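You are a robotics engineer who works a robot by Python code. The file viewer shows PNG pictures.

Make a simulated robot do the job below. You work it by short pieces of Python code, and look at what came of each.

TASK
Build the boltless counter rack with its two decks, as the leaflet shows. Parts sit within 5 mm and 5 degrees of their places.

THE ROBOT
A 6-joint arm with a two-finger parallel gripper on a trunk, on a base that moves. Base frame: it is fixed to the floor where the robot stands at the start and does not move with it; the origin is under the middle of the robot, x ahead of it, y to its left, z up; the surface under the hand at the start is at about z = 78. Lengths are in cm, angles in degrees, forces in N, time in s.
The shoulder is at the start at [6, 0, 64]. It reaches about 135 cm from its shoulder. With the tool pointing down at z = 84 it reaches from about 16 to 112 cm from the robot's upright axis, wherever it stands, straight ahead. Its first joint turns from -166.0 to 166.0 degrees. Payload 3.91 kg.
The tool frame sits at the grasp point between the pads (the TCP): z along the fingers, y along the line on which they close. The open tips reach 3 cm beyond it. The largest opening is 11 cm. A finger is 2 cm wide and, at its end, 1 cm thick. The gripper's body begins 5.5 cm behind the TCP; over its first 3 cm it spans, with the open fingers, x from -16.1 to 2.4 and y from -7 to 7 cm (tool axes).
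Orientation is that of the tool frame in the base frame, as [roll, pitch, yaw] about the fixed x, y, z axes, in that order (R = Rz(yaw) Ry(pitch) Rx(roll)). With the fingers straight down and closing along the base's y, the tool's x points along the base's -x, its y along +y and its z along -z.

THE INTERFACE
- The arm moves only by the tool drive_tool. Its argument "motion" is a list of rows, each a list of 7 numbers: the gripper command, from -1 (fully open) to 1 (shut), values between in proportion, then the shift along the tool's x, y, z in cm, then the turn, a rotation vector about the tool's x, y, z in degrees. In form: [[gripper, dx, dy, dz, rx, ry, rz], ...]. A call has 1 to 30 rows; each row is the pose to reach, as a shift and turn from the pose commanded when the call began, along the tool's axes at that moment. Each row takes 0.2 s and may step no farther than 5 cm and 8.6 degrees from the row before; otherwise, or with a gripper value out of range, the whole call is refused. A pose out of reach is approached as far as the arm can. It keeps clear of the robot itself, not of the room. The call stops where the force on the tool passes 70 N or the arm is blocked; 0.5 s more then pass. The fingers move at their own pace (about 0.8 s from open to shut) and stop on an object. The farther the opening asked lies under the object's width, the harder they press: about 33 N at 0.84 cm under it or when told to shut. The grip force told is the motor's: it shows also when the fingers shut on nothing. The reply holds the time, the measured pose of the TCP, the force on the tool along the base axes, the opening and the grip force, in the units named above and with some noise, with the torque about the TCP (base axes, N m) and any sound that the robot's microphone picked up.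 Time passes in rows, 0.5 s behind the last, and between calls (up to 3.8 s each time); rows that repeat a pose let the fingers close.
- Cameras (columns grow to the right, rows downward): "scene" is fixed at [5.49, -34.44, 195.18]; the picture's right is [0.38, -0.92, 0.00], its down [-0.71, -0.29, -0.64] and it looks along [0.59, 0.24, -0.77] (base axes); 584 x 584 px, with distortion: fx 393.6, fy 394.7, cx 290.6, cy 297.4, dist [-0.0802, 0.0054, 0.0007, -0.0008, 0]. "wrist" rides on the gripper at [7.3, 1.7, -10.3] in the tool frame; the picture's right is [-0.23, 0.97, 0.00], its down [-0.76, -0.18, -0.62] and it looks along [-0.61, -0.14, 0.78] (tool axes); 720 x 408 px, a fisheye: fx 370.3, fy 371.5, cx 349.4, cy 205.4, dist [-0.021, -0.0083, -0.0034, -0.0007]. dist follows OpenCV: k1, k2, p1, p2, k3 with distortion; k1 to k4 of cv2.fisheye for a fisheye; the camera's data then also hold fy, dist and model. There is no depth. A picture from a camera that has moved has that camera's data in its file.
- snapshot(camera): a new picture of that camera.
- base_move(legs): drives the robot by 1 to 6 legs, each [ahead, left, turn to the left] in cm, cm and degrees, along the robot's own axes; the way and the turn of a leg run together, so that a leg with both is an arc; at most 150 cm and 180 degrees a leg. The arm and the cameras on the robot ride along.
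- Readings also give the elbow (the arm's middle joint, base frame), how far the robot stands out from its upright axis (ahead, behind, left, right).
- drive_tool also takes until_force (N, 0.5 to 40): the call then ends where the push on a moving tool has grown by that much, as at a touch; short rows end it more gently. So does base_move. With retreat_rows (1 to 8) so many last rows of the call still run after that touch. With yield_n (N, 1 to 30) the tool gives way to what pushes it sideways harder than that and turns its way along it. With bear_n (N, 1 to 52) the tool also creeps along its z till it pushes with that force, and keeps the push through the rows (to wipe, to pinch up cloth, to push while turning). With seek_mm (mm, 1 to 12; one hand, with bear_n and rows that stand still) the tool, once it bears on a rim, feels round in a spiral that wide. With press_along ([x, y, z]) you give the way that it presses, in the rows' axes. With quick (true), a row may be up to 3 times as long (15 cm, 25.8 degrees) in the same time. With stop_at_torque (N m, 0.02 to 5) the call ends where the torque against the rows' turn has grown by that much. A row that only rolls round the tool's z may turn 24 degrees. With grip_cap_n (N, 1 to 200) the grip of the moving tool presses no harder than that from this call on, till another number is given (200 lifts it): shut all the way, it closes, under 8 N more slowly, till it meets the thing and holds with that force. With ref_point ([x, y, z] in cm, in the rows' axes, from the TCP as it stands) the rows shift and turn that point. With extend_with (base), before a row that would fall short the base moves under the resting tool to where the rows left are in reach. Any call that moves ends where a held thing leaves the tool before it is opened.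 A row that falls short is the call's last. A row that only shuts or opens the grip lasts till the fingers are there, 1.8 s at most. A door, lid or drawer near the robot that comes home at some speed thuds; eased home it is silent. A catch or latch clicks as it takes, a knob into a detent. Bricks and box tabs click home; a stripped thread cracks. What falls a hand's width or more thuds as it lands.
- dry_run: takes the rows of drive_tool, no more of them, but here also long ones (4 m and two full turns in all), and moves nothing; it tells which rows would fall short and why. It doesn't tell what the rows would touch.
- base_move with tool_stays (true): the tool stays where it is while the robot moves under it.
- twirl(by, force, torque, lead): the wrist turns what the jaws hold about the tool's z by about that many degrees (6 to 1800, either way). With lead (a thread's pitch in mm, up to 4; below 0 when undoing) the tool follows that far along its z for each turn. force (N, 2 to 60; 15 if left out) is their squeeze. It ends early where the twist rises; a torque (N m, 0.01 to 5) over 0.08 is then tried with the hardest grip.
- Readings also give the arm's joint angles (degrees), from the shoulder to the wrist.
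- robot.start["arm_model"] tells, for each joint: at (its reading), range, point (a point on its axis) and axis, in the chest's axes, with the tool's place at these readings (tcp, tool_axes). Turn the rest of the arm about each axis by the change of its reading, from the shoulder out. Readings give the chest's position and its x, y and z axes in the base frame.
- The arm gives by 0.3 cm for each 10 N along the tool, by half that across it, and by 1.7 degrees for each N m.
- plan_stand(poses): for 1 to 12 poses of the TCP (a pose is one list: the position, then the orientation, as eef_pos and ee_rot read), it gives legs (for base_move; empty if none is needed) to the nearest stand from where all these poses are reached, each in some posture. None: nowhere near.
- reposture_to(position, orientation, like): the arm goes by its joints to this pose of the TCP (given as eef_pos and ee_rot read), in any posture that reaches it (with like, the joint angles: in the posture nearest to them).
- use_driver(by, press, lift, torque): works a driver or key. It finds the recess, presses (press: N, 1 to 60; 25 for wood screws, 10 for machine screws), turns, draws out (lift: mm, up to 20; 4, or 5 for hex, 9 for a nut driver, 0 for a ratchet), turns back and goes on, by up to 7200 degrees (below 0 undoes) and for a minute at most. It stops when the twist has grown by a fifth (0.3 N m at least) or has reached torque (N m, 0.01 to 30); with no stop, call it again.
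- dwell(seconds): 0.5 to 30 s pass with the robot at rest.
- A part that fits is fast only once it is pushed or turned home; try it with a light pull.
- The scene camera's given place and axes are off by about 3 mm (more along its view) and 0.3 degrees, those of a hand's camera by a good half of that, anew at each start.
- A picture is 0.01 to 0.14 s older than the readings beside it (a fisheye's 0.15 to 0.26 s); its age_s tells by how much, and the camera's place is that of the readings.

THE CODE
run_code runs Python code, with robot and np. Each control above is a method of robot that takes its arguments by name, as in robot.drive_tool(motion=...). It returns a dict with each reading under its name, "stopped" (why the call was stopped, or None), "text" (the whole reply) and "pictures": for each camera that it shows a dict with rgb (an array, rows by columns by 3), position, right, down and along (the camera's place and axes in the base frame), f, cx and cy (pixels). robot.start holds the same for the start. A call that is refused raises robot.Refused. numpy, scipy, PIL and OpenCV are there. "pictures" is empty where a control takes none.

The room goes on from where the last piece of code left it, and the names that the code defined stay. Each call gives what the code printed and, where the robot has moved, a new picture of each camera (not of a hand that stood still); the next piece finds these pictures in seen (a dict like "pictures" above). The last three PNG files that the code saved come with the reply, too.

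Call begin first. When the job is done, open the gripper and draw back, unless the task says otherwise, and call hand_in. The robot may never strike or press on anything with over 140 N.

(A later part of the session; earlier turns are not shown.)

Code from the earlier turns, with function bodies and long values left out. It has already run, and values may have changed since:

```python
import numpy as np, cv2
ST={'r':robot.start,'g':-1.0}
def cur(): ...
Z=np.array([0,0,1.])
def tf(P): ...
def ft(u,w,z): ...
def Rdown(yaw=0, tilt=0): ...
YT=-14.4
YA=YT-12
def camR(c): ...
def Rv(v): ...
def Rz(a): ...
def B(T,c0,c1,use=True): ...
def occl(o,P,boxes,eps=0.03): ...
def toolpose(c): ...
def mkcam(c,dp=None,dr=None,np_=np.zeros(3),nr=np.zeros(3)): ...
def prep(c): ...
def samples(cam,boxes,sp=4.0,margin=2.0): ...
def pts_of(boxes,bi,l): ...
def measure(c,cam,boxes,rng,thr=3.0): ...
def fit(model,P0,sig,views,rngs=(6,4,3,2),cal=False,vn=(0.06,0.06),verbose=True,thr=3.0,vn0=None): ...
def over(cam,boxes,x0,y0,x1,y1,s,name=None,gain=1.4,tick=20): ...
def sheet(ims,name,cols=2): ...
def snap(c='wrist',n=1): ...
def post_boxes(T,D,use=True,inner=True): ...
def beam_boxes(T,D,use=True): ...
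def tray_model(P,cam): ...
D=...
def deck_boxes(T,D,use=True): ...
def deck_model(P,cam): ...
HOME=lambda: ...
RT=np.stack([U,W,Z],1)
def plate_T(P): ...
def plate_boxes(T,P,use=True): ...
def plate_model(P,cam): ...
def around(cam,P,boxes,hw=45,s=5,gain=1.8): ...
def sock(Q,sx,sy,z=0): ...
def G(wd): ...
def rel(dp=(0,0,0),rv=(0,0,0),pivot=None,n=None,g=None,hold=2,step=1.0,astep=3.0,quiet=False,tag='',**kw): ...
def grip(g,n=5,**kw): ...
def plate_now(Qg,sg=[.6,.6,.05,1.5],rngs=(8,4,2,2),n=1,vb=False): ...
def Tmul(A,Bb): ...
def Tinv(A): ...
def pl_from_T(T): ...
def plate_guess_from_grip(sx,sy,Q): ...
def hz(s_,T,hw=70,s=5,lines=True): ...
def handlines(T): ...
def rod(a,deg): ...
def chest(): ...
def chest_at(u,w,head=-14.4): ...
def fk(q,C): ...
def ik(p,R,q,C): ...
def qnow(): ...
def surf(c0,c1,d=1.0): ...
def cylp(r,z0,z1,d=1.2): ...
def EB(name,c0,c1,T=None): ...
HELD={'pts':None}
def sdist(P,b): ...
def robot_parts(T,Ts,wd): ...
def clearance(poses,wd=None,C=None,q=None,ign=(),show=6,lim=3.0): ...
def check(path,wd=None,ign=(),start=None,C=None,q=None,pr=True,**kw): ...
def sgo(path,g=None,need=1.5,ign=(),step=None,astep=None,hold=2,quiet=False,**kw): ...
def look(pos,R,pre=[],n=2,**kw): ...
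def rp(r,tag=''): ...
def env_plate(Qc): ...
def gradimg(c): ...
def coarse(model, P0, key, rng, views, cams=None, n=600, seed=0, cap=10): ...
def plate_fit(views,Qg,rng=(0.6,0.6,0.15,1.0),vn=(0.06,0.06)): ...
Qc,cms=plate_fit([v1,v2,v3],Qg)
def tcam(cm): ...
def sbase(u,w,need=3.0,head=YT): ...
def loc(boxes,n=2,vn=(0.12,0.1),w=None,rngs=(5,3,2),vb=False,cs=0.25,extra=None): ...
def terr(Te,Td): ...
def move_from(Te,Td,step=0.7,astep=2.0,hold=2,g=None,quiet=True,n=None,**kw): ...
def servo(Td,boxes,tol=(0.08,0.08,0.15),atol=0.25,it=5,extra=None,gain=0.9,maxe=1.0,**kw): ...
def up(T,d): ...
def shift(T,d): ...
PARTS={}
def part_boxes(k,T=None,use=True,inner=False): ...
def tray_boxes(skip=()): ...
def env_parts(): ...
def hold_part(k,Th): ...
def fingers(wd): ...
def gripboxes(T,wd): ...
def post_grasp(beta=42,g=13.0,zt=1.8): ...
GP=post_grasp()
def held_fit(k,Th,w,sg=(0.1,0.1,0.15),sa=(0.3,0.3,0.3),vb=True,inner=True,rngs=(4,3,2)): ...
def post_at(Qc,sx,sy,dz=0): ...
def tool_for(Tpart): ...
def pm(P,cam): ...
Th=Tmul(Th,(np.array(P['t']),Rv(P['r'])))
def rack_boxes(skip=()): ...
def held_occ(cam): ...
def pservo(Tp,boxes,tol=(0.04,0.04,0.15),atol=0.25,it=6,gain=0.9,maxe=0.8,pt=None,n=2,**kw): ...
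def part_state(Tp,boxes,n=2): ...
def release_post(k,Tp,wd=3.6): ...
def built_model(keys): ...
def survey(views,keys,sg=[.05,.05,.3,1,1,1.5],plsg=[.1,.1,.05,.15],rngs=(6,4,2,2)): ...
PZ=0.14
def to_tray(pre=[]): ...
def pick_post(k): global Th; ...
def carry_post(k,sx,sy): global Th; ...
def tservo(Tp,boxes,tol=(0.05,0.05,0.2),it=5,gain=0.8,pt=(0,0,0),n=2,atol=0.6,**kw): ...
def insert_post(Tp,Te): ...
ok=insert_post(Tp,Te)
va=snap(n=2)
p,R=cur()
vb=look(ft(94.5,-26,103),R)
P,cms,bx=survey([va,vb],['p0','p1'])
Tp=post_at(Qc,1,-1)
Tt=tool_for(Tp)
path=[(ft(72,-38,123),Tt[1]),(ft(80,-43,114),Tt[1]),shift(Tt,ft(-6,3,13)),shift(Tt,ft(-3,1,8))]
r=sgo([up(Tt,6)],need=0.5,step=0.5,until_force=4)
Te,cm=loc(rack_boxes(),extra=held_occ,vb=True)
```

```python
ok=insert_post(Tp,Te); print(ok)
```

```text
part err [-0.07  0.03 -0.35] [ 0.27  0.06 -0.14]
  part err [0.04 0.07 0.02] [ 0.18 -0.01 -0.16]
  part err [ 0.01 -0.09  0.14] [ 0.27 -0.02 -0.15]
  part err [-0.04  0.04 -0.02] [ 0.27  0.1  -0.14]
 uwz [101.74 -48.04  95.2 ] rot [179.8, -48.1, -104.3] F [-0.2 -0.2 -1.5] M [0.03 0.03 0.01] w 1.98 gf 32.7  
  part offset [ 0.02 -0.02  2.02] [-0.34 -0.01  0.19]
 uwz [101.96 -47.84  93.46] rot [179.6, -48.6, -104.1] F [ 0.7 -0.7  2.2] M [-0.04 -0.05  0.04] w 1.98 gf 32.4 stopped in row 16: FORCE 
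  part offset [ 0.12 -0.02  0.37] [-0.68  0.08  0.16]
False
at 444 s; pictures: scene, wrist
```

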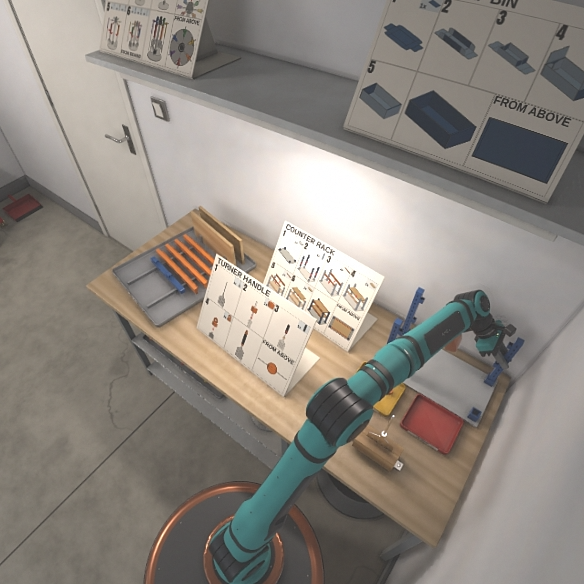

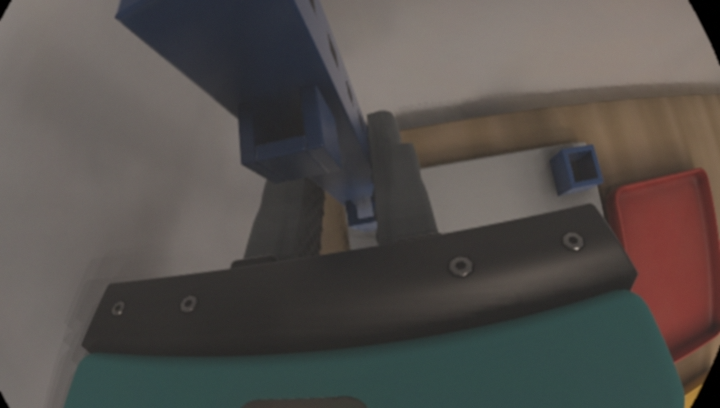

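```python
release_post('p2',post_at(Qc,1,-1,PZ))
va=snap(n=2)
r=rel(ft(-3,1,1),step=0.6,until_force=6)
p,R=cur()
vb=look(ft(94.5,-41,103),R)
vc=look(ft(94.5,-33,108),Rdown(YT+90,0))
vd=look(ft(86,-35,112),Rdown(YT,10),pre=[(ft(86,-35,112),Rdown(YT+70,0))])
P,cms,bx=survey([va,vb,vc,vd],['p0','p1','p2'])
sheet([over(c_,bx,60,0,660,280,1.2) for c_ in cms],'b.png',2)
```

```text
grip uwz [101.98 -47.8   93.48] rot [179.6, -48.8, -104.2] F [ 0.  -0.4 -0.1] M [0.04 0.   0.  ] w 3.57 gf 0.1  
 uwz [101.92 -43.54  97.28] rot [179.6, -48.0, -104.3] F [0.  0.1 0. ] M [-0.05 -0.02  0.  ] w 3.57 gf 0.1  
 uwz [ 98.91 -42.51  98.51] rot [179.7, -48.0, -104.3] F [-0.1  0.3  0.1] M [-0.02  0.    0.04] w 3.57 gf 0.0  
n 1246 med|r| 0.25 inl 0.86
   pl [94.496, -33.086, 78.998, -0.471] +- [0.03, 0.03, 0.03, 0.06]
   p0 [-0.004, 0.003, 0.03, -0.208, 0.009, 0.121] +- [0.04, 0.05, 0.1, 0.24, 0.19, 0.74]
   p1 [0.011, -0.002, -0.046, -0.215, 0.091, -0.622] +- [0.04, 0.04, 0.09, 0.23, 0.28, 0.78]
   p2 [-0.031, 0.011, -0.059, 0.04, 0.013, -0.133] +- [0.03, 0.04, 0.06, 0.14, 0.1, 0.34]
at 463 s; pictures: scene, wrist, b.png
```

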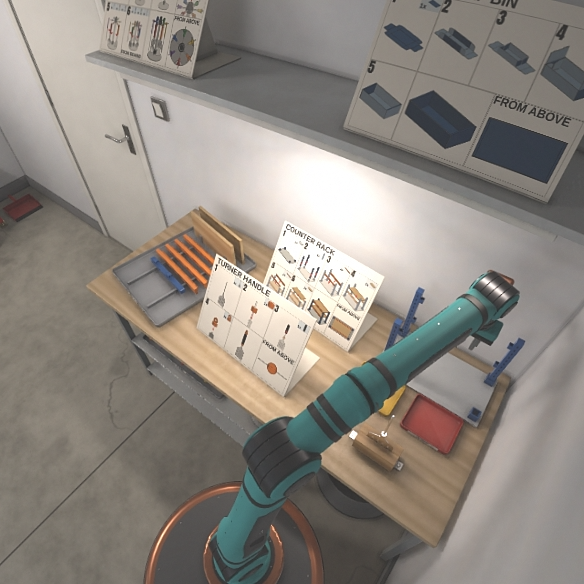

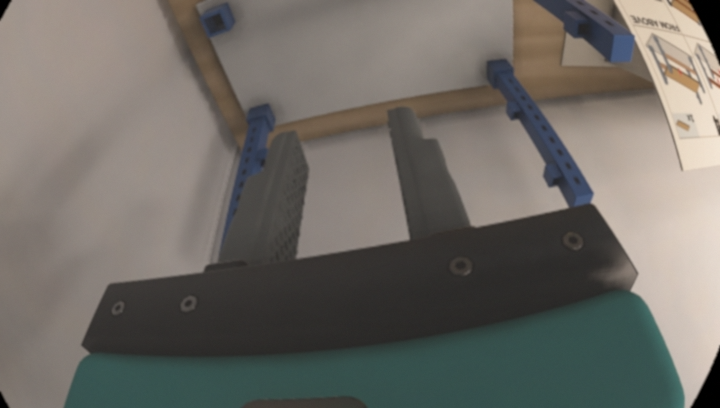

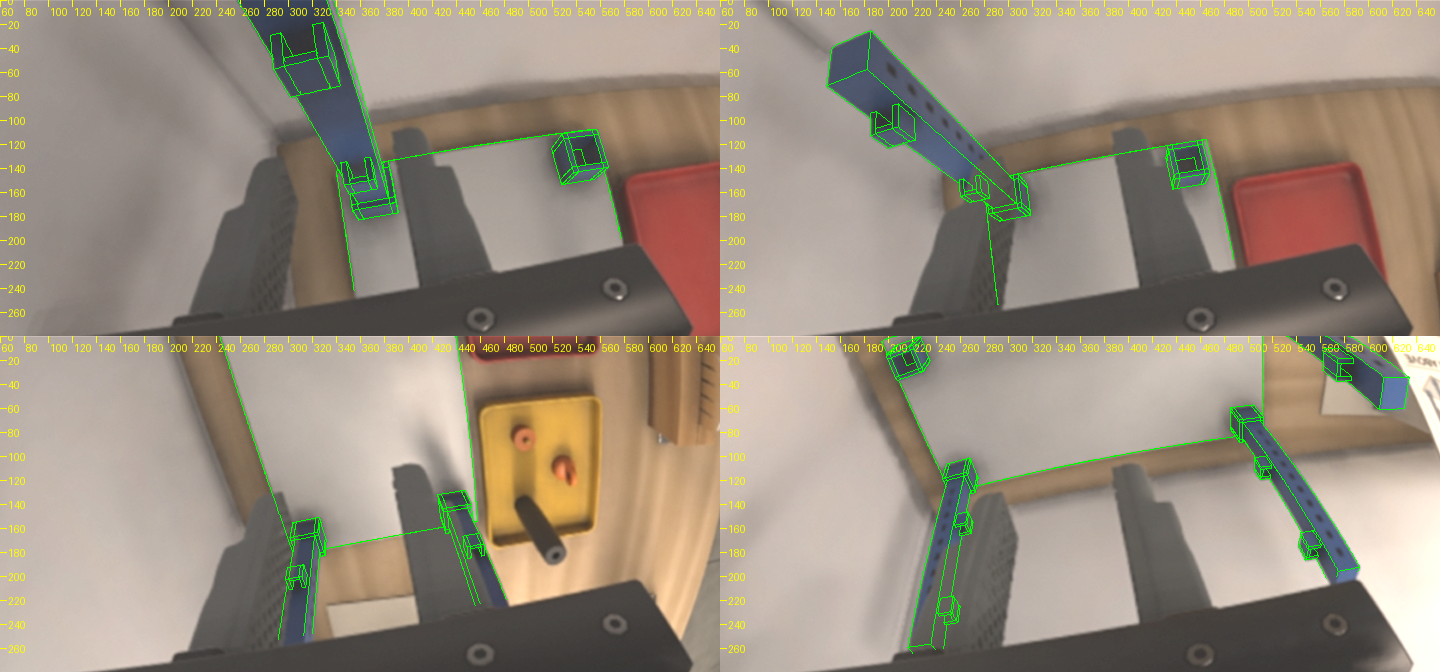

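```python
to_tray()
print(clearance([Tmul(PARTS['p3'],GP)],wd=2.75,show=8))
pick_post('p3')
```

```text
base uwz [ 59.34  58.35 120.02] rot [-179.9, 5.2, 121.0] F [-0.2 -0.6 -0.5] M [ 0.    0.   -0.01] w 3.57 gf 0.0  
  base at [ 7.71 60.91  0.  ] -14.0 tcp [ 59.34  58.35 120.02]
{'min': 0.4, 'near': [(0.4, 'fingers', 'part_b0_0', 0), (0.4, 'fingers', 'part_p3_0', 0), (0.7, 'fingers', 'tray', 0), (1.0, 'cam', 'part_b0_0', 0), (1.2, 'fingers', 'table', 0), (1.6, 'body', 'part_p3_2', 0), (1.7, 'fingers', 'part_p3_1', 0), (1.9, 'fingers', 'part_b0_1', 0)], 'marg': 27.6, 'err': 0.0, 'jump': 0.0, 'q': array([-23.24,  11.52, 108.88, -33.31,  87.44, 134.93]), 'j5min': 87}
n 292 med|r| 0.31 inl 0.83
(array([ 0.14, -0.03,  0.07]), array([ 0.05, -0.1 ,  0.12]))
  servo err [-0.04  0.07 -0.09] [ 0.01 -0.04 -0.02]
 uwz [71.34 73.84 82.03] rot [-180.0, 42.1, 64.0] F [ 0.3  0.1 -0.5] M [ 0.    0.03 -0.02] w 2.79 gf 0.1  
grip uwz [71.33 73.86 82.02] rot [-179.9, 42.1, 64.1] F [-0.3 -0.   1.2] M [0.32 0.03 0.07] w 1.98 gf 32.5  
at grasp (array([-0.04, -0.05,  0.07]), array([ 0.06, -0.23, -0.02]))
 uwz [71.41 73.79 85.08] rot [-180.0, 42.1, 64.1] F [-0.5  0.3 -1.4] M [ 0.03 -0.01 -0.04] w 1.98 gf 33.5  
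n 232 med|r| 0.38 inl 0.71
   t [0.013, 0.056, -0.043] +- [0.03, 0.03, 0.02]
   r [-0.0, -0.015, -0.063] +- [0.07, 0.08, 0.18]
at 485 s; pictures: scene, wrist, a.png
```

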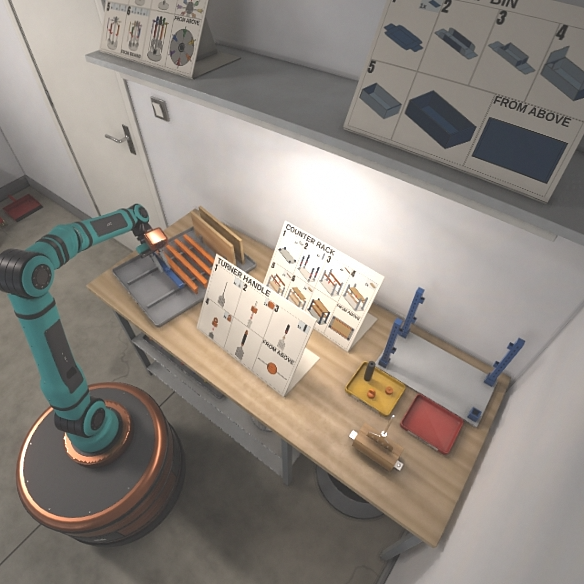

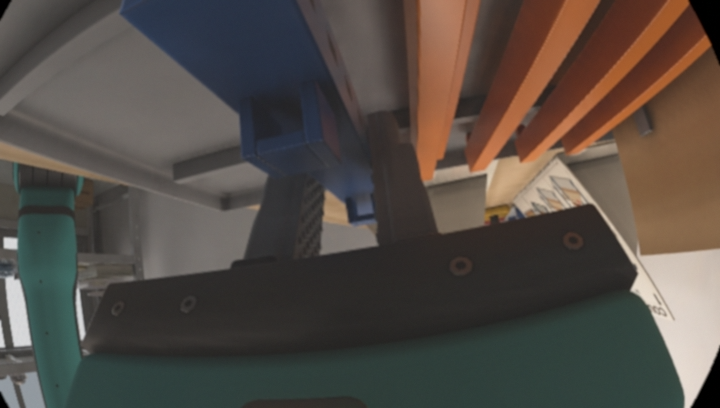

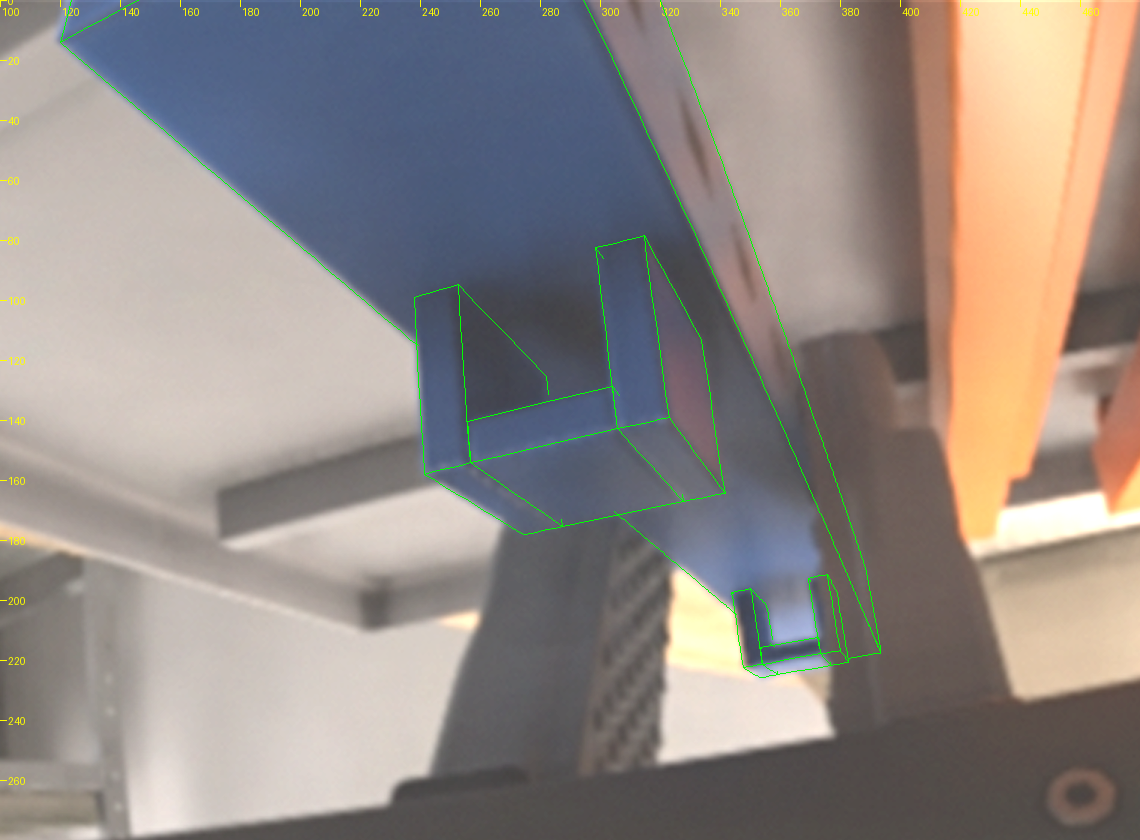

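```python
carry_post('p3',-1,-1)
Tp=post_at(Qc,-1,-1); Tt=tool_for(Tp)
path=[(ft(72,-38,123),Tt[1]),(ft(80,-44,114),Tt[1]),shift(Tt,ft(0,1,12)),up(Tt,6)]
sgo(path)
check([up(Tt,3.5),up(Tt,0.2)],ign=[('held','sock'),('held','plate'),('held','table')])
Te,cm=loc(rack_boxes(),extra=held_occ,vb=True); print(terr(Te,up(Tt,6)),terr(cur(),Te))
over(cm,rack_boxes()+part_boxes('p3',Tmul(Te,Th),inner=True),60,0,660,300,2.3,'a.png')
ok=insert_post(Tp,Te); print(ok)
```

```text
uwz [ 61.99  62.01 123.9 ] rot [-179.9, -47.8, -104.1] F [-0.2 -1.  -0.9] M [-0.03  0.    0.  ] w 1.98 gf 33.3  
n 223 med|r| 0.21 inl 0.86
   t [-0.001, -0.012, 0.013] +- [0.02, 0.02, 0.02]
   r [-0.037, -0.015, 0.128] +- [0.06, 0.06, 0.16]
base uwz [ 64.96 -12.68 123.89] rot [180.0, -47.8, -104.2] F [ 0.1  0.8 -0.9] M [0.02 0.01 0.  ] w 1.98 gf 32.7  
  base at [ 10.87 -13.48   0.  ] -14.0 tcp [ 64.96 -12.68 123.89]
 uwz [ 86.83 -47.93  99.34] rot [-179.9, -47.9, -105.0] F [ 0.  -0.1 -1.4] M [ 0.05 -0.01  0.05] w 1.98 gf 33.0  
  chk n 4 {'min': 2.4, 'near': [(2.4, 'held', 'red', 3)], 'marg': 45.2, 'err': 0.0, 'jump': 1.4, 'q': array([ 15.26,  14.45,  93.92, -51.32,  66.92, -85.52]), 'j5min': 67}
n 235 med|r| 0.25 inl 0.83
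(array([-0.  ,  0.23,  0.01]), array([0.  , 0.15, 0.12])) (array([ 0.1 , -0.16, -0.03]), array([-0.02, -0.02,  0.15]))
  part err [-0.07  0.03 -0.05] [0.03 0.22 0.04]
  part err [-0.1   0.04 -0.07] [0.01 0.23 0.02]
  part err [-0.02  0.05 -0.06] [-0.02  0.1  -0.01]
  part err [-0.01  0.02 -0.05] [0.05 0.16 0.06]
 uwz [ 86.7  -47.76  95.56] rot [179.9, -47.9, -104.7] F [ 1.5 -0.5 -1.2] M [-0.03 -0.13 -0.01] w 1.98 gf 32.9  
  part offset [-0.02  0.06  2.12] [ 0.08 -0.04 -0.  ]
 uwz [ 86.82 -47.69  93.55] rot [179.5, -48.1, -104.4] F [ 0.2 -0.9  3.4] M [-0.19 -0.06 -0.01] w 1.98 gf 32.9 stopped in row 17: FORCE 
  part offset [-0.01  0.04  0.07] [-0.38  0.3  -0.06]
True
at 523 s; pictures: scene, wrist, a.png
```

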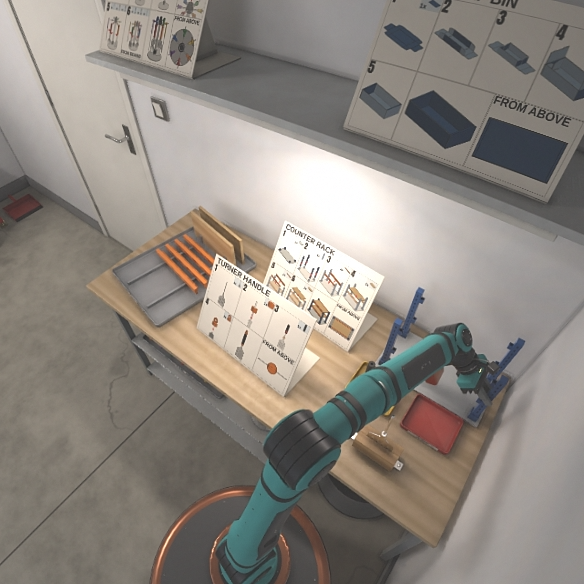

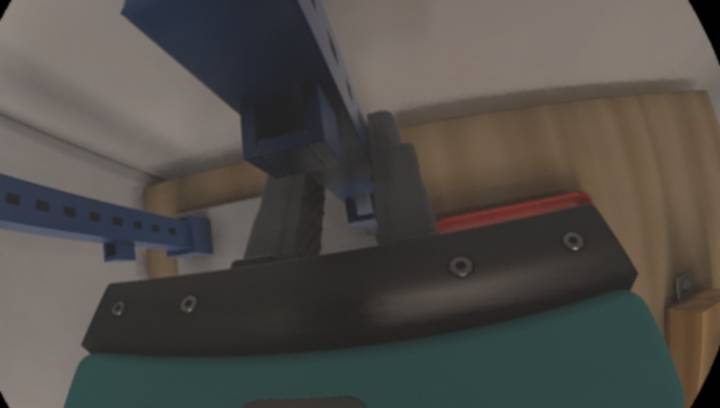

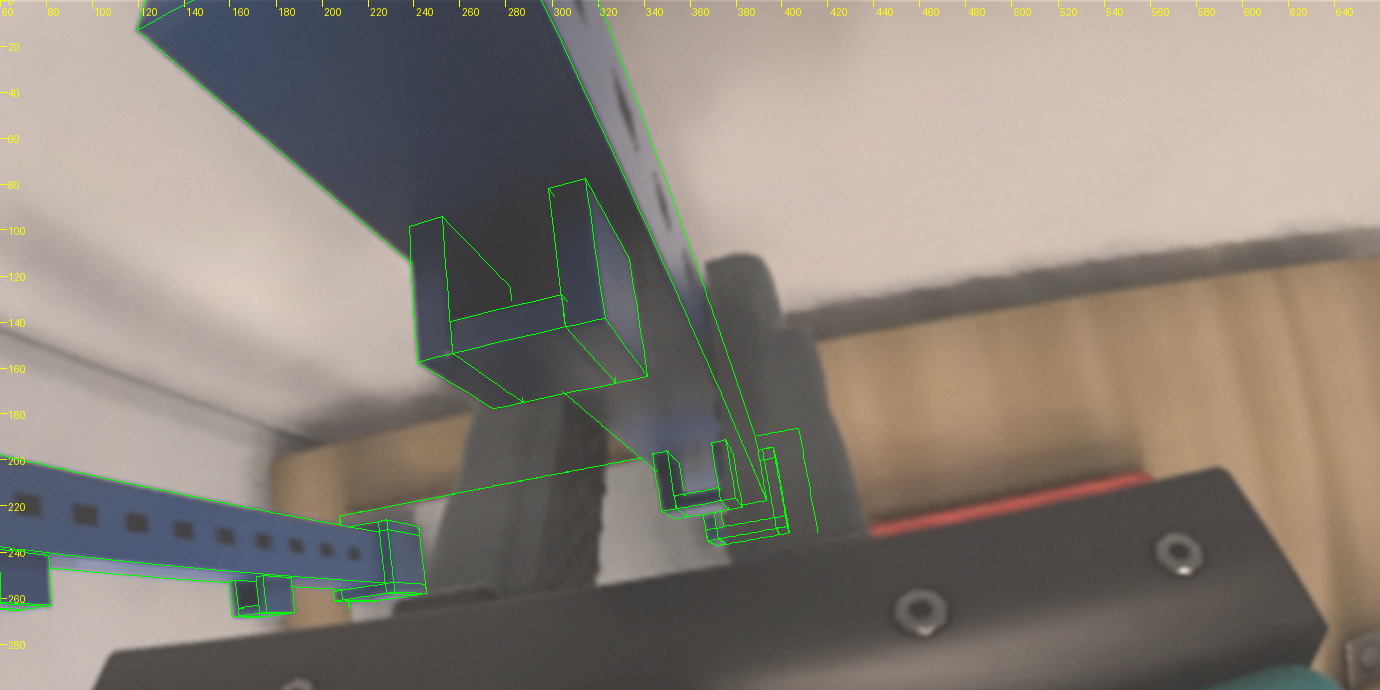

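```python
release_post('p3',post_at(Qc,-1,-1,PZ))
SV=[snap(n=2)]
p,R=cur()
SV.append(look(ft(94.5,-40,102),R))
SV.append(look(ft(94.5,-34,106),Rdown(YT+90,10)))
SV.append(look(ft(84,-33,112),Rdown(YT,0),pre=[(ft(86,-34,112),Rdown(YT+70,0))]))
SV.append(look(ft(74,-33,112),Rdown(YT,15)))
SV.append(look(ft(78,-33,100),Rdown(YT,25)))
SV.append(look(ft(86,-33,98),Rdown(YT,15)))
SV.append(look(ft(94.5,-32,106),Rdown(YT-90,10),pre=[(ft(85,-33,112),Rdown(YT,0)),(ft(86,-33,112),Rdown(YT-70,0))]))
SV.append(look(ft(94.5,-26,102),Rdown(YT-90,-48)))
keys=['p0','p1','p2','p3']
P0=dict(Qc); sig={'pl':[.1,.1,.05,.15],'sU':0.1,'sW':0.15,'qW':.1,'qL':.1,'sh':.1,'so':.05}
for k in keys: P0[k]=np.zeros(6); sig[k]=[.03,.03,.2,.5,.5,1.0]
def bm(P,cam):
    out=plate_model(P,None)
    for k,(sx,sy) in zip(keys,[(-1,1),(1,1),(1,-1),(-1,-1)]):
        T=post_at(P,sx,sy,PZ); v=P[k]; out+=part_boxes(k,(T[0]+RT@v[:3],Rv(RT@v[3:])@T[1]),inner=True)
    return out
bm.percam=False
PS,cms,x=fit(bm,P0,sig,SV+[va,vb,vc,vd][:0],rngs=(5,3,2,2),vn=(0.08,0.1),thr=2)
sheet([over(c_,bm(PS,None),40,0,680,290,1.1) for c_ in cms[1:]],'b.png',2)
```

```text
grip uwz [ 86.79 -47.69  93.53] rot [179.2, -48.0, -104.3] F [-0.  -0.1 -0. ] M [-0.03 -0.01  0.03] w 3.58 gf 0.0  
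 uwz [ 86.68 -43.23  97.42] rot [179.7, -47.7, -104.7] F [0.1 0.2 0.3] M [-0.01  0.02 -0.01] w 3.58 gf 0.2  
n 3762 med|r| 0.27 inl 0.83
   pl [94.534, -33.071, 78.986, -0.468] +- [0.03, 0.03, 0.03, 0.04]
   qW 20.021 +- [0.02]
   qL 37.137 +- [0.04]
   so 2.811 +- [0.01]
   sh 2.841 +- [0.02]
   sU 15.093 +- [0.02]
   sW 32.176 +- [0.03]
   p0 [0.007, -0.008, 0.068, 0.018, -0.115, 0.318] +- [0.02, 0.02, 0.03, 0.08, 0.08, 0.35]
   p1 [0.004, 0.004, 0.05, 0.049, 0.081, -0.067] +- [0.02, 0.02, 0.04, 0.12, 0.11, 0.45]
   p2 [0.003, -0.007, 0.001, -0.039, 0.12, -0.007] +- [0.02, 0.02, 0.05, 0.11, 0.13, 0.44]
   p3 [-0.007, 0.014, 0.06, -0.125, -0.025, -0.075] +- [0.02, 0.02, 0.03, 0.09, 0.07, 0.26]
at 558 s; pictures: scene, wrist, b.png
```

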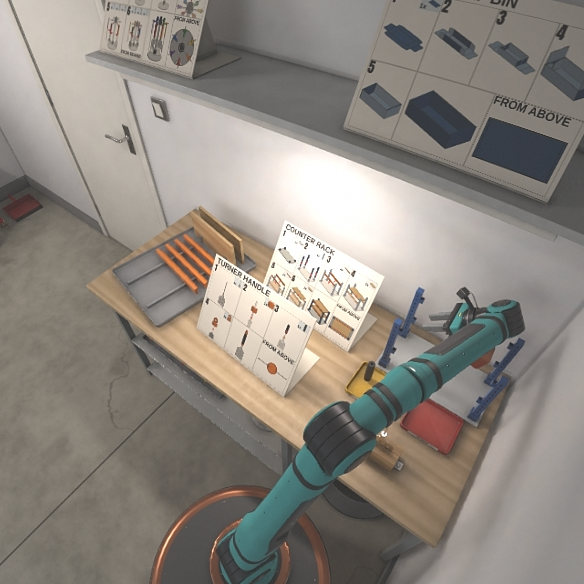

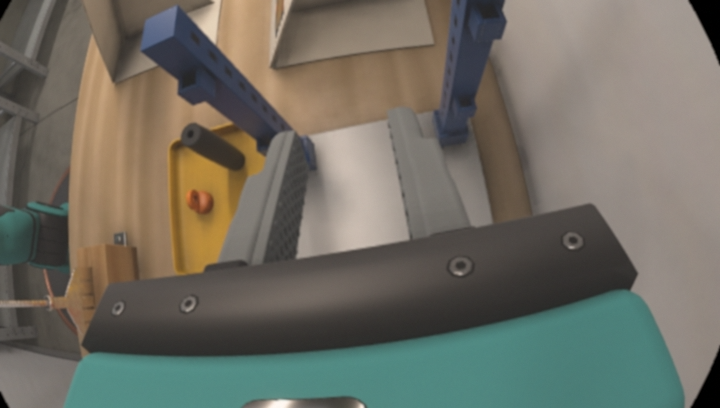

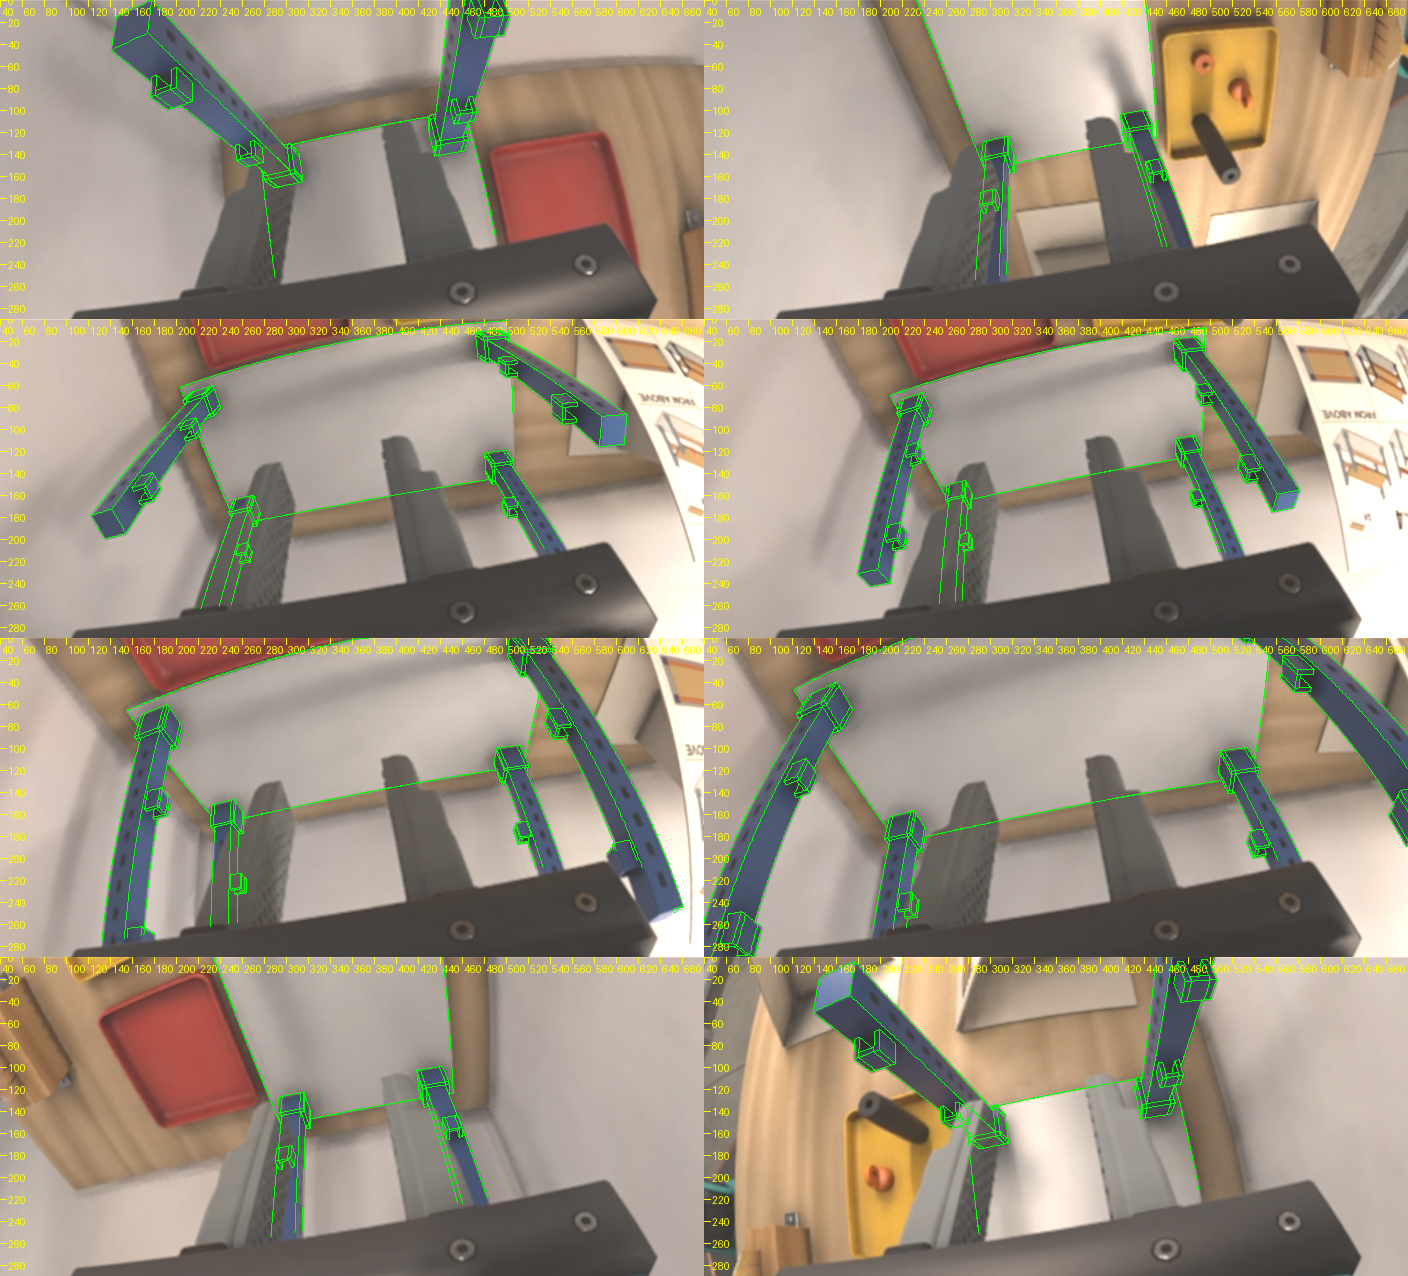

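```python
for k in('pl','qW','qL','so','sh','sU','sW'): Qc[k]=PS[k]
PZ=0.185; POS={'p0':(-1,1),'p1':(1,1),'p2':(1,-1),'p3':(-1,-1)}
for k in keys: PARTS[k]=post_at(Qc,*POS[k],PZ)
env_plate(Qc); env_parts()
def beam_grasp(t=40,xo=4.2,zo=2.2):
    a=np.radians(t); return (np.array([xo,D['lw']/2,zo]),np.stack([[-np.cos(a),0,-np.sin(a)],[0,1,0],[np.sin(a),0,-np.cos(a)]],1))
def beam_at(sx,lev):
    T=plate_T(Qc); y=-sx*T[1][:,0]; x=np.cross(y,Z)
    return (T[0]+T[1]@[sx*Qc['sU']/2,0,PZ+(D['k1'] if lev==0 else D['k2'])],np.stack([x,y,Z],1))
GB=beam_grasp()
for sx in(-1,1):
    for lev in(0,1):
        Tt=Tmul(beam_at(sx,lev),GB); q0=qnow(); q0[3:]=[-40,90,90] if sx<0 else [40,90,-90]
        print(sx,lev,tf(Tt[0]),clearance([shift(Tt,ft(-sx*7.5,0,14)),shift(Tt,ft(-sx*7.5,0,6)),shift(Tt,ft(-sx*7.5,0,1.6)),shift(Tt,ft(-sx*4,0,1.6)),up(Tt,1.6),Tt],wd=3.2,q=q0,show=8))
print(clearance([Tmul(PARTS['b0'],GB)],wd=3.2,C=chest_at(8,62),q=np.array([-23,11,108,-33,87,135.]),show=8))
```

```text
-1 0 [ 87.47 -37.21  91.81] {'min': 2.1, 'near': [(2.1, 'cam', 'part_p0_2', 4), (2.2, 'wrist', 'part_p0_0', 5), (2.8, 'cam', 'part_p0_0', 4)], 'marg': 30.7, 'err': 0.0, 'jump': 8.2, 'q': array([  8.62,  13.1 ,  95.3 , -42.44,  70.85,  96.29]), 'j5min': 71}
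-1 1 [ 87.47 -37.21 102.35] {'min': 4.1, 'near': [], 'marg': 21.4, 'err': 0.0, 'jump': 11.1, 'q': array([  8.61,  11.61,  86.15, -40.53,  78.84,  89.  ]), 'j5min': 79}
1 0 [101.6  -28.93  91.81] {'min': 1.4, 'near': [(1.4, 'body', 'backwall', 4), (1.4, 'elbow', 'tang', 5), (1.5, 'wrist', 'part_p2_0', 5), (2.0, 'wrist', 'backwall', 5), (2.1, 'cam', 'part_p2_2', 4), (2.8, 'cam', 'part_p2_0', 4), (2.9, 'upper', 'tang', 5), (2.9, 'wrist', 'part_p2_2', 5)], 'marg': 12.1, 'err': 0.0, 'jump': 8.6, 'q': array([  18.85,   30.94,   68.71,   37.69,   93.89, -110.25]), 'j5min': 93}
1 1 [101.6  -28.93 102.35] {'min': 1.0, 'near': [(1.0, 'elbow', 'tang', 4), (1.4, 'body', 'backwall', 4), (2.5, 'upper', 'tang', 4), (2.5, 'wrist', 'backwall', 5)], 'marg': 2.3, 'err': 0.0, 'jump': 12.1, 'q': array([  18.84,   31.06,   57.49,   38.68,  102.62, -103.32]), 'j5min': 101}
{'min': 0.2, 'near': [(0.2, 'fingers', 'part_b1_0', 0), (0.4, 'fingers', 'part_b0_0', 0), (0.4, 'fingers', 'part_b0_1', 0), (0.6, 'fingers', 'tray', 0), (0.7, 'cam', 'part_b0_0', 0), (0.7, 'cam', 'part_b1_0', 0), (1.1, 'fingers', 'table', 0), (1.7, 'fingers', 'part_b1_1', 0)], 'marg': 32.7, 'err': 0.0, 'jump': 0.0, 'q': array([-15.5 ,  11.25, 109.16, -35.29,  82.29, 129.04]), 'j5min': 82}
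at 558 s; pictures: none, as the robot has not moved
```

```python
def pick_beam(k):
    global Th
    Tg=Tmul(PARTS[k],GB)
    sgo([(Tg[0]*[1,1,0]+[0,0,110],Rdown(YA-80,20)),up(Tg,12)],g=G(3.15),quiet=True)
    sgo([up(Tg,8)],quiet=True,need=0.9)
    Te,cm=loc(tray_boxes(),vb=True); print(terr(Te,up(Tg,8)))
    r=move_from(Te,up(Tg,3.6),until_force=6); assert not r['stopped']
    Te,cm=servo(up(Tg,3.6),tray_boxes(),tol=(0.09,0.12,0.25),atol=0.45,it=3)
    r=move_from(Te,Tg,step=0.4,until_force=4,quiet=False); assert not r['stopped']
    Te0,cm0=loc(tray_boxes()); print('before grip',terr(Te0,Tg))
    grip(1.0,6)
    Te,cm=loc(tray_boxes(skip=[k]),extra=lambda c:part_boxes(k,use=False)); print('at grasp',terr(Te,Tg))
    Th0=Tmul(Tinv(Te),PARTS[k]); Th0=Tmul((np.array([0,-Tmul(Th0,(np.array([5.2,D['lw']/2,1]),np.eye(3)))[0][1],0]),np.eye(3)),Th0)
    r=rel([0,0,3],step=0.5); W1=snap(n=3)
    Th,cm1=held_fit(k,Th0,W1,sg=(0.05,0.08,0.1),sa=(1,0.4,0.4)); hold_part(k,Th)
    over(cm1,part_boxes(k,Tmul(cm1['T'],Th),inner=True),100,0,480,280,3,'a.png',gain=1.2)
p,R=cur()
to_tray([(ft(90,-31,110),R),(ft(84,-33,113),Rdown(YT-90,0))])
pick_beam('b0')
```

```text
Traceback (most recent call last):
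  File "code65", line 19, in <module>
    to_tray([(ft(90,-31,110),R),(ft(84,-33,113),Rdown(YT-90,0))])
    ~~~~~~~^^^^^^^^^^^^^^^^^^^^^^^^^^^^^^^^^^^^^^^^^^^^^^^^^^^^^^
  File "code53", line 5, in to_tray
    sgo(pre+[(ft(74,-33,116),Rdown(YT,0)),(ft(62,-14,120),Rdown(YT-45,5))],quiet=True)
    ~~~^^^^^^^^^^^^^^^^^^^^^^^^^^^^^^^^^^^^^^^^^^^^^^^^^^^^^^^^^^^^^^^^^^^^^^^^^^^^^^^
RuntimeError: unsafe path {'min': -0.3, 'near': [(-0.3, 'housing', 'part_p3_0', 3), (0.8, 'housing', 'part_p3_2', 2)], 'marg': 5.9, 'err': 0.0, 'jump': 5.8, 'q': array([ -0.96, -12.51,  88.48,  -3.76, 100.42,  45.31]), 'j5min': 98}
at 558 s; pictures: none, as the robot has not moved
```

```python
to_tray([(ft(93,-28,116),R),(ft(86,-31,115),Rdown(YT-90,0))])
pick_beam('b0')
```

```text
base uwz [ 59.59  61.53 119.93] rot [-179.8, 5.2, 120.5] F [0.  0.2 0.4] M [-0.    0.01  0.02] w 3.58 gf 0.0  
  base at [ 8.21 61.91  0.  ] -14.5 tcp [ 59.59  61.53 119.93]
n 199 med|r| 0.23 inl 0.87
(array([-0.03, -0.03, -0.08]), array([-0.04, -0.19,  0.32]))
  servo err [-0.01  0.04 -0.08] [-0.11 -0.33 -0.14]
 uwz [74.64 66.79 81.65] rot [179.4, 40.1, 63.9] F [ 0.3 -0.5  0.1] M [ 0.    0.   -0.02] w 3.17 gf 0.0  
before grip (array([-0.08, -0.13,  0.18]), array([ 0.21,  0.38, -0.2 ]))
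grip uwz [74.65 66.79 81.65] rot [179.4, 40.3, 63.6] F [-0.2 -0.2  0.8] M [-0.16  0.    0.02] w 2.33 gf 32.8  
at grasp (array([-0.06, -0.12,  0.25]), array([0.25, 0.28, 0.05]))
 uwz [74.62 66.77 84.62] rot [179.5, 40.3, 63.7] F [-0.4  0.1 -0.8] M [-0.05  0.02 -0.02] w 2.33 gf 32.9  
n 57 med|r| 0.21 inl 0.86
   t [0.004, 0.047, -0.029] +- [0.05, 0.01, 0.02]
   r [0.332, -0.261, 0.091] +- [0.54, 0.12, 0.11]
at 596 s; pictures: scene, wrist, a.png
```

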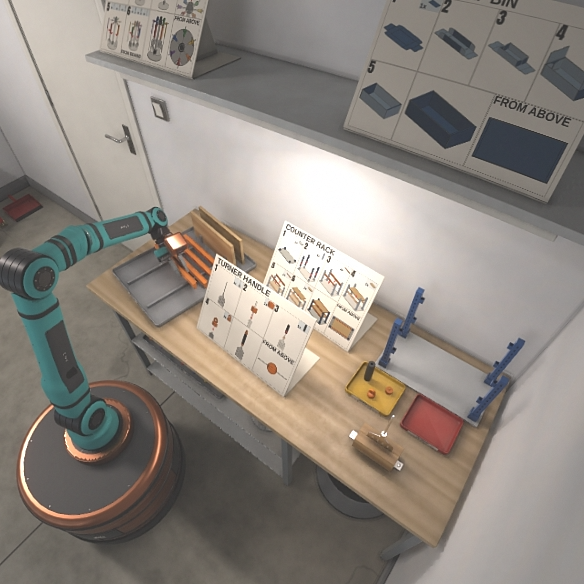

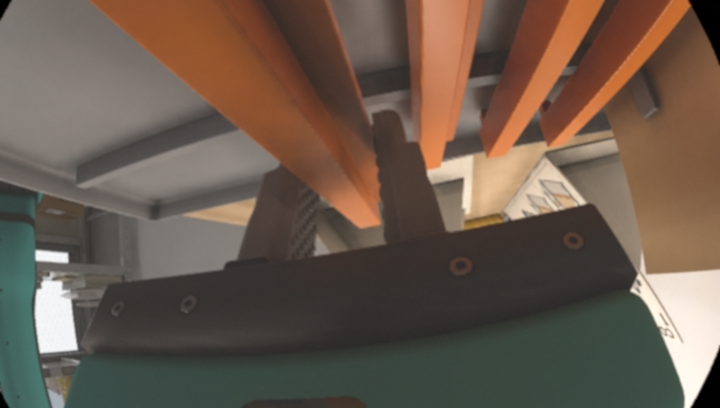

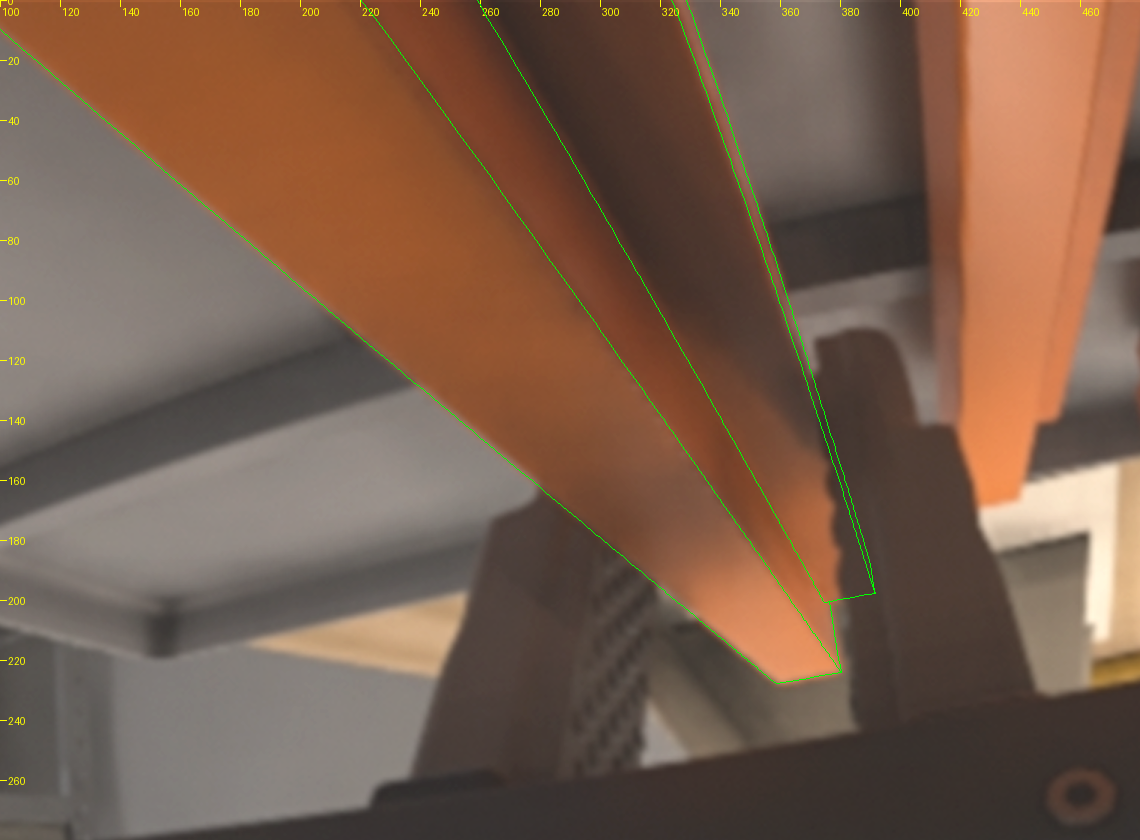

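```python
def carry_beam(k,sx,base=(11,-12)):
    global Th
    p,R=cur(); Tt=tool_for(beam_at(sx,0))
    sgo([(p+[0,0,10],None)],need=0.2,quiet=True)
    if sx<0: sgo([(ft(64,68,112),R),(ft(62,62,118),Tt[1])])
    else: sgo([(ft(64,68,112),R),(ft(62,68,118),Rdown(YT-90,10)),(ft(62,68,118),Rdown(YT,10)),(ft(62,68,118),Rdown(YT+90,10)),(ft(62,68,118),Tt[1])])
    Th,cm1=held_fit(k,Th,snap(n=3),sg=(.03,.05,.05),sa=(.5,.2,.2)); hold_part(k,Th)
    sbase(*base)
carry_beam('b0',-1)
Tb=beam_at(-1,0); Tt=tool_for(Tb)
path=[(ft(74,-34,116),Tt[1]),shift(Tt,ft(7,0,22)),shift(Tt,ft(7,0,8)),shift(Tt,ft(5,0,2))]
print(check(path))
sgo(path)
Te,cm=loc(rack_boxes(),extra=held_occ,vb=True); print(terr(Te,path[-1]),terr(cur(),Te))
over(cm,rack_boxes()+part_boxes('b0',Tmul(Te,Th),inner=True),100,0,700,300,2.3,'a.png')
```

```text
uwz [ 62.06  61.85 118.08] rot [179.9, 39.8, 74.7] F [ 0.2 -0.9 -0.8] M [-0.03  0.01  0.01] w 2.33 gf 32.9  
n 59 med|r| 0.39 inl 0.63
   t [0.001, 0.018, -0.008] +- [0.03, 0.01, 0.02]
   r [-0.013, 0.028, 0.097] +- [0.4, 0.11, 0.1]
base uwz [ 64.64 -12.16 118.19] rot [179.7, 39.8, 74.5] F [ 0.7  0.8 -1.4] M [-0.08 -0.06 -0.01] w 2.33 gf 33.0  
  base at [ 10.94 -11.9    0.  ] -14.5 tcp [ 64.64 -12.16 118.19]
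  chk n 34 {'min': 3.3, 'near': [], 'marg': 11.5, 'err': 0.0, 'jump': 2.8, 'q': array([  8.69,  17.65,  87.43, -41.58,  73.31,  93.71]), 'j5min': 73}
{'min': 3.3, 'near': [], 'marg': 11.5, 'err': 0.0, 'jump': 2.8, 'q': array([  8.69,  17.65,  87.43, -41.58,  73.31,  93.71]), 'j5min': 73}
 uwz [ 92.3  -37.13  93.55] rot [180.0, 39.8, 75.0] F [ 0.   0.4 -1.8] M [-0.09 -0.01 -0.01] w 2.33 gf 33.2  
n 180 med|r| 0.27 inl 0.85
(array([ 0.13,  0.25, -0.05]), array([-0.31, -0.02, -0.15])) (array([-0.04, -0.21,  0.08]), array([0.15, 0.02, 0.04]))
at 612 s; pictures: scene, wrist, a.png
```

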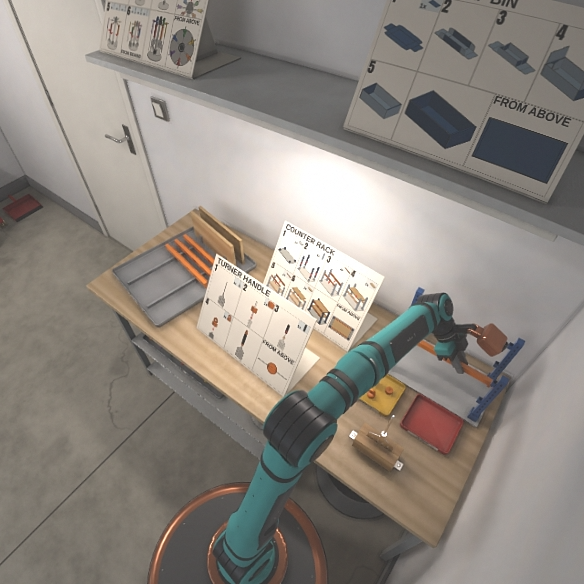

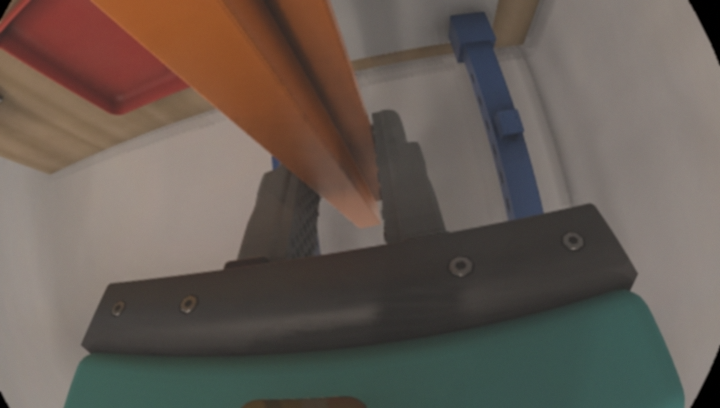

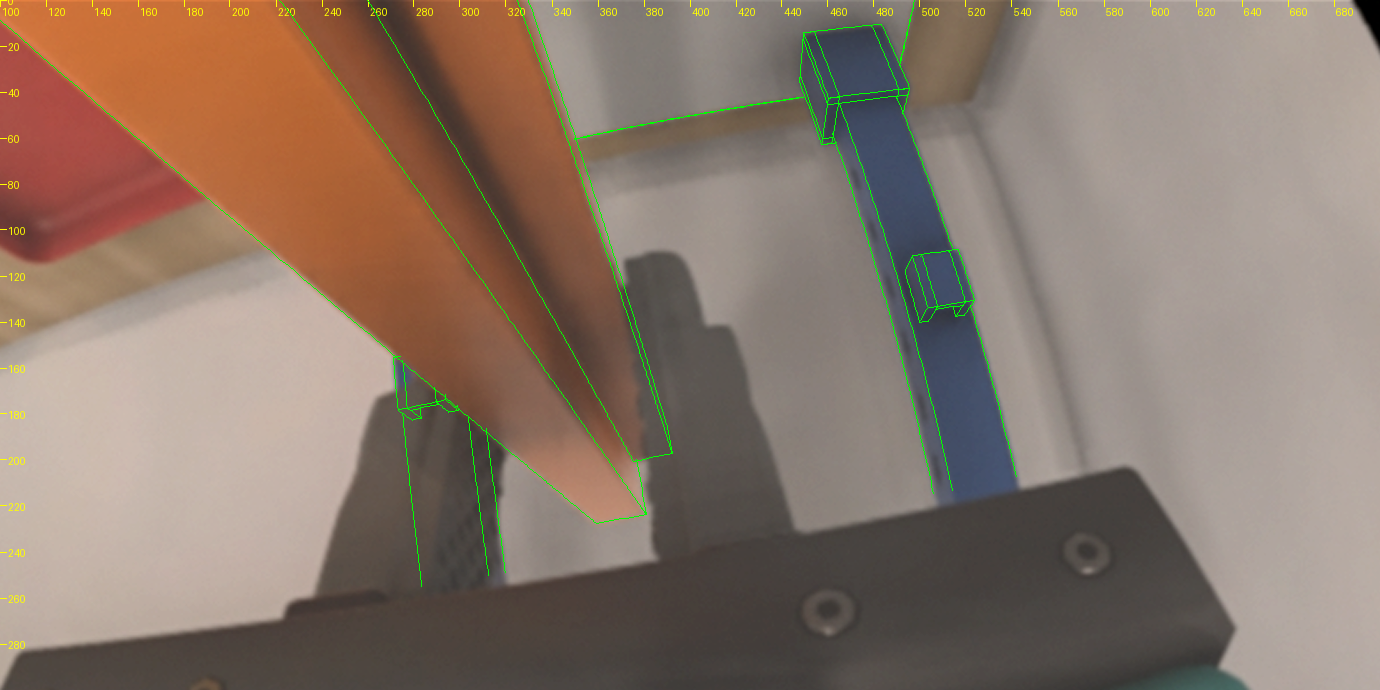

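```python
def feel(t=1.5,tag='feel'):
    r=robot.dwell(seconds=t); ST['r']=r; rp(r,tag); return tf(r['mean force']),tf(r['moment'])
FAR=np.array([D['bL']/2,0,0]); NEAR=-FAR
def ends(Te,Tb):
    Tq=Tmul(Te,HELD['T']); f=tf(Tq[0]+Tq[1]@FAR-Tb[0]-Tb[1]@FAR); n=tf(Tq[0]+Tq[1]@NEAR-Tb[0]-Tb[1]@NEAR); return f,n
def beam_state(Tb,n=2,k=1):
    fs=[]
    for i in range(k):
        Te,cm=loc(rack_boxes(),extra=held_occ,n=n); fs.append(ends(Te,Tb))
    f,nn=np.mean(fs,0); print('  far',f,'near',nn,'roll',round(float(terr(Tb,Tmul(Te,HELD['T']))[1][1]),2)); return Te,cm,f,nn
def beam_pose(Tb,far,near):
    a=Tb[0]+Tb[1]@FAR+RT@np.array(far,float); b=Tb[0]+Tb[1]@NEAR+RT@np.array(near,float); x=(a-b)/np.linalg.norm(a-b); y=np.cross(Z,x); y/=np.linalg.norm(y)
    R=np.stack([x,y,np.cross(x,y)],1); return (a-R@FAR,R)
F0,M0=feel()
T1=tool_for(beam_pose(Tb,(3,0.45,1.7),(4.5,0.45,1.7))); T2=tool_for(beam_pose(Tb,(0,0.45,1.7),(2.8,0.45,1.7)))
print(clearance([T1,T2]))
r=move_from(Te,T1,until_force=3); Te,cm,f,nn=beam_state(Tb)
r=move_from(Te,T2,until_force=2.5,step=0.3); Te,cm,f,nn=beam_state(Tb)
assert not r['stopped']
xb=Tb[1][:,0]
r=rel(xb*0.9,n=15,until_force=2)
Te,cm,f,nn=beam_state(Tb); feel()
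over(cm,rack_boxes()+part_boxes('b0',Tmul(Te,Th),inner=True),280,120,620,270,4,'a.png')
```

```text
feel uwz [ 92.31 -37.17  93.54] rot [180.0, 39.8, 75.0] F [ 0.   0.  -1.5] M [-0.07 -0.02  0.03] w 2.33 gf 32.7  
{'min': 0.5, 'near': [(0.5, 'held', 'part_p3_0', 1), (0.7, 'held', 'part_p3_1', 1), (1.1, 'held', 'part_p0_0', 1), (1.7, 'held', 'part_p0_1', 1), (2.7, 'cam', 'part_p0_2', 1), (2.9, 'cam', 'part_p0_0', 1)], 'marg': 39.3, 'err': 0.0, 'jump': 2.6, 'q': array([  8.84,  14.78,  91.45, -41.49,  75.67,  98.49]), 'j5min': 75}
  far [3.23 0.5  1.47] near [4.92 0.44 1.48] roll 0.11
  far [-0.04  0.43  1.7 ] near [2.56 0.3  1.78] roll -0.14
 uwz [ 88.22 -37.49  93.39] rot [179.7, 39.8, 69.6] F [ 0.2  0.  -1.7] M [ 0.01 -0.01 -0.04] w 2.33 gf 33.5 stopped in row 16: FORCE 
  far [-0.22 -0.2   1.7 ] near [ 2.46 -0.34  1.79] roll -0.15
feel uwz [ 88.22 -37.49  93.39] rot [179.7, 39.8, 69.6] F [-0.1  1.  -1.6] M [-0.07 -0.05 -0.01] w 2.33 gf 33.1
at 622 s; pictures: scene, wrist, a.png
```

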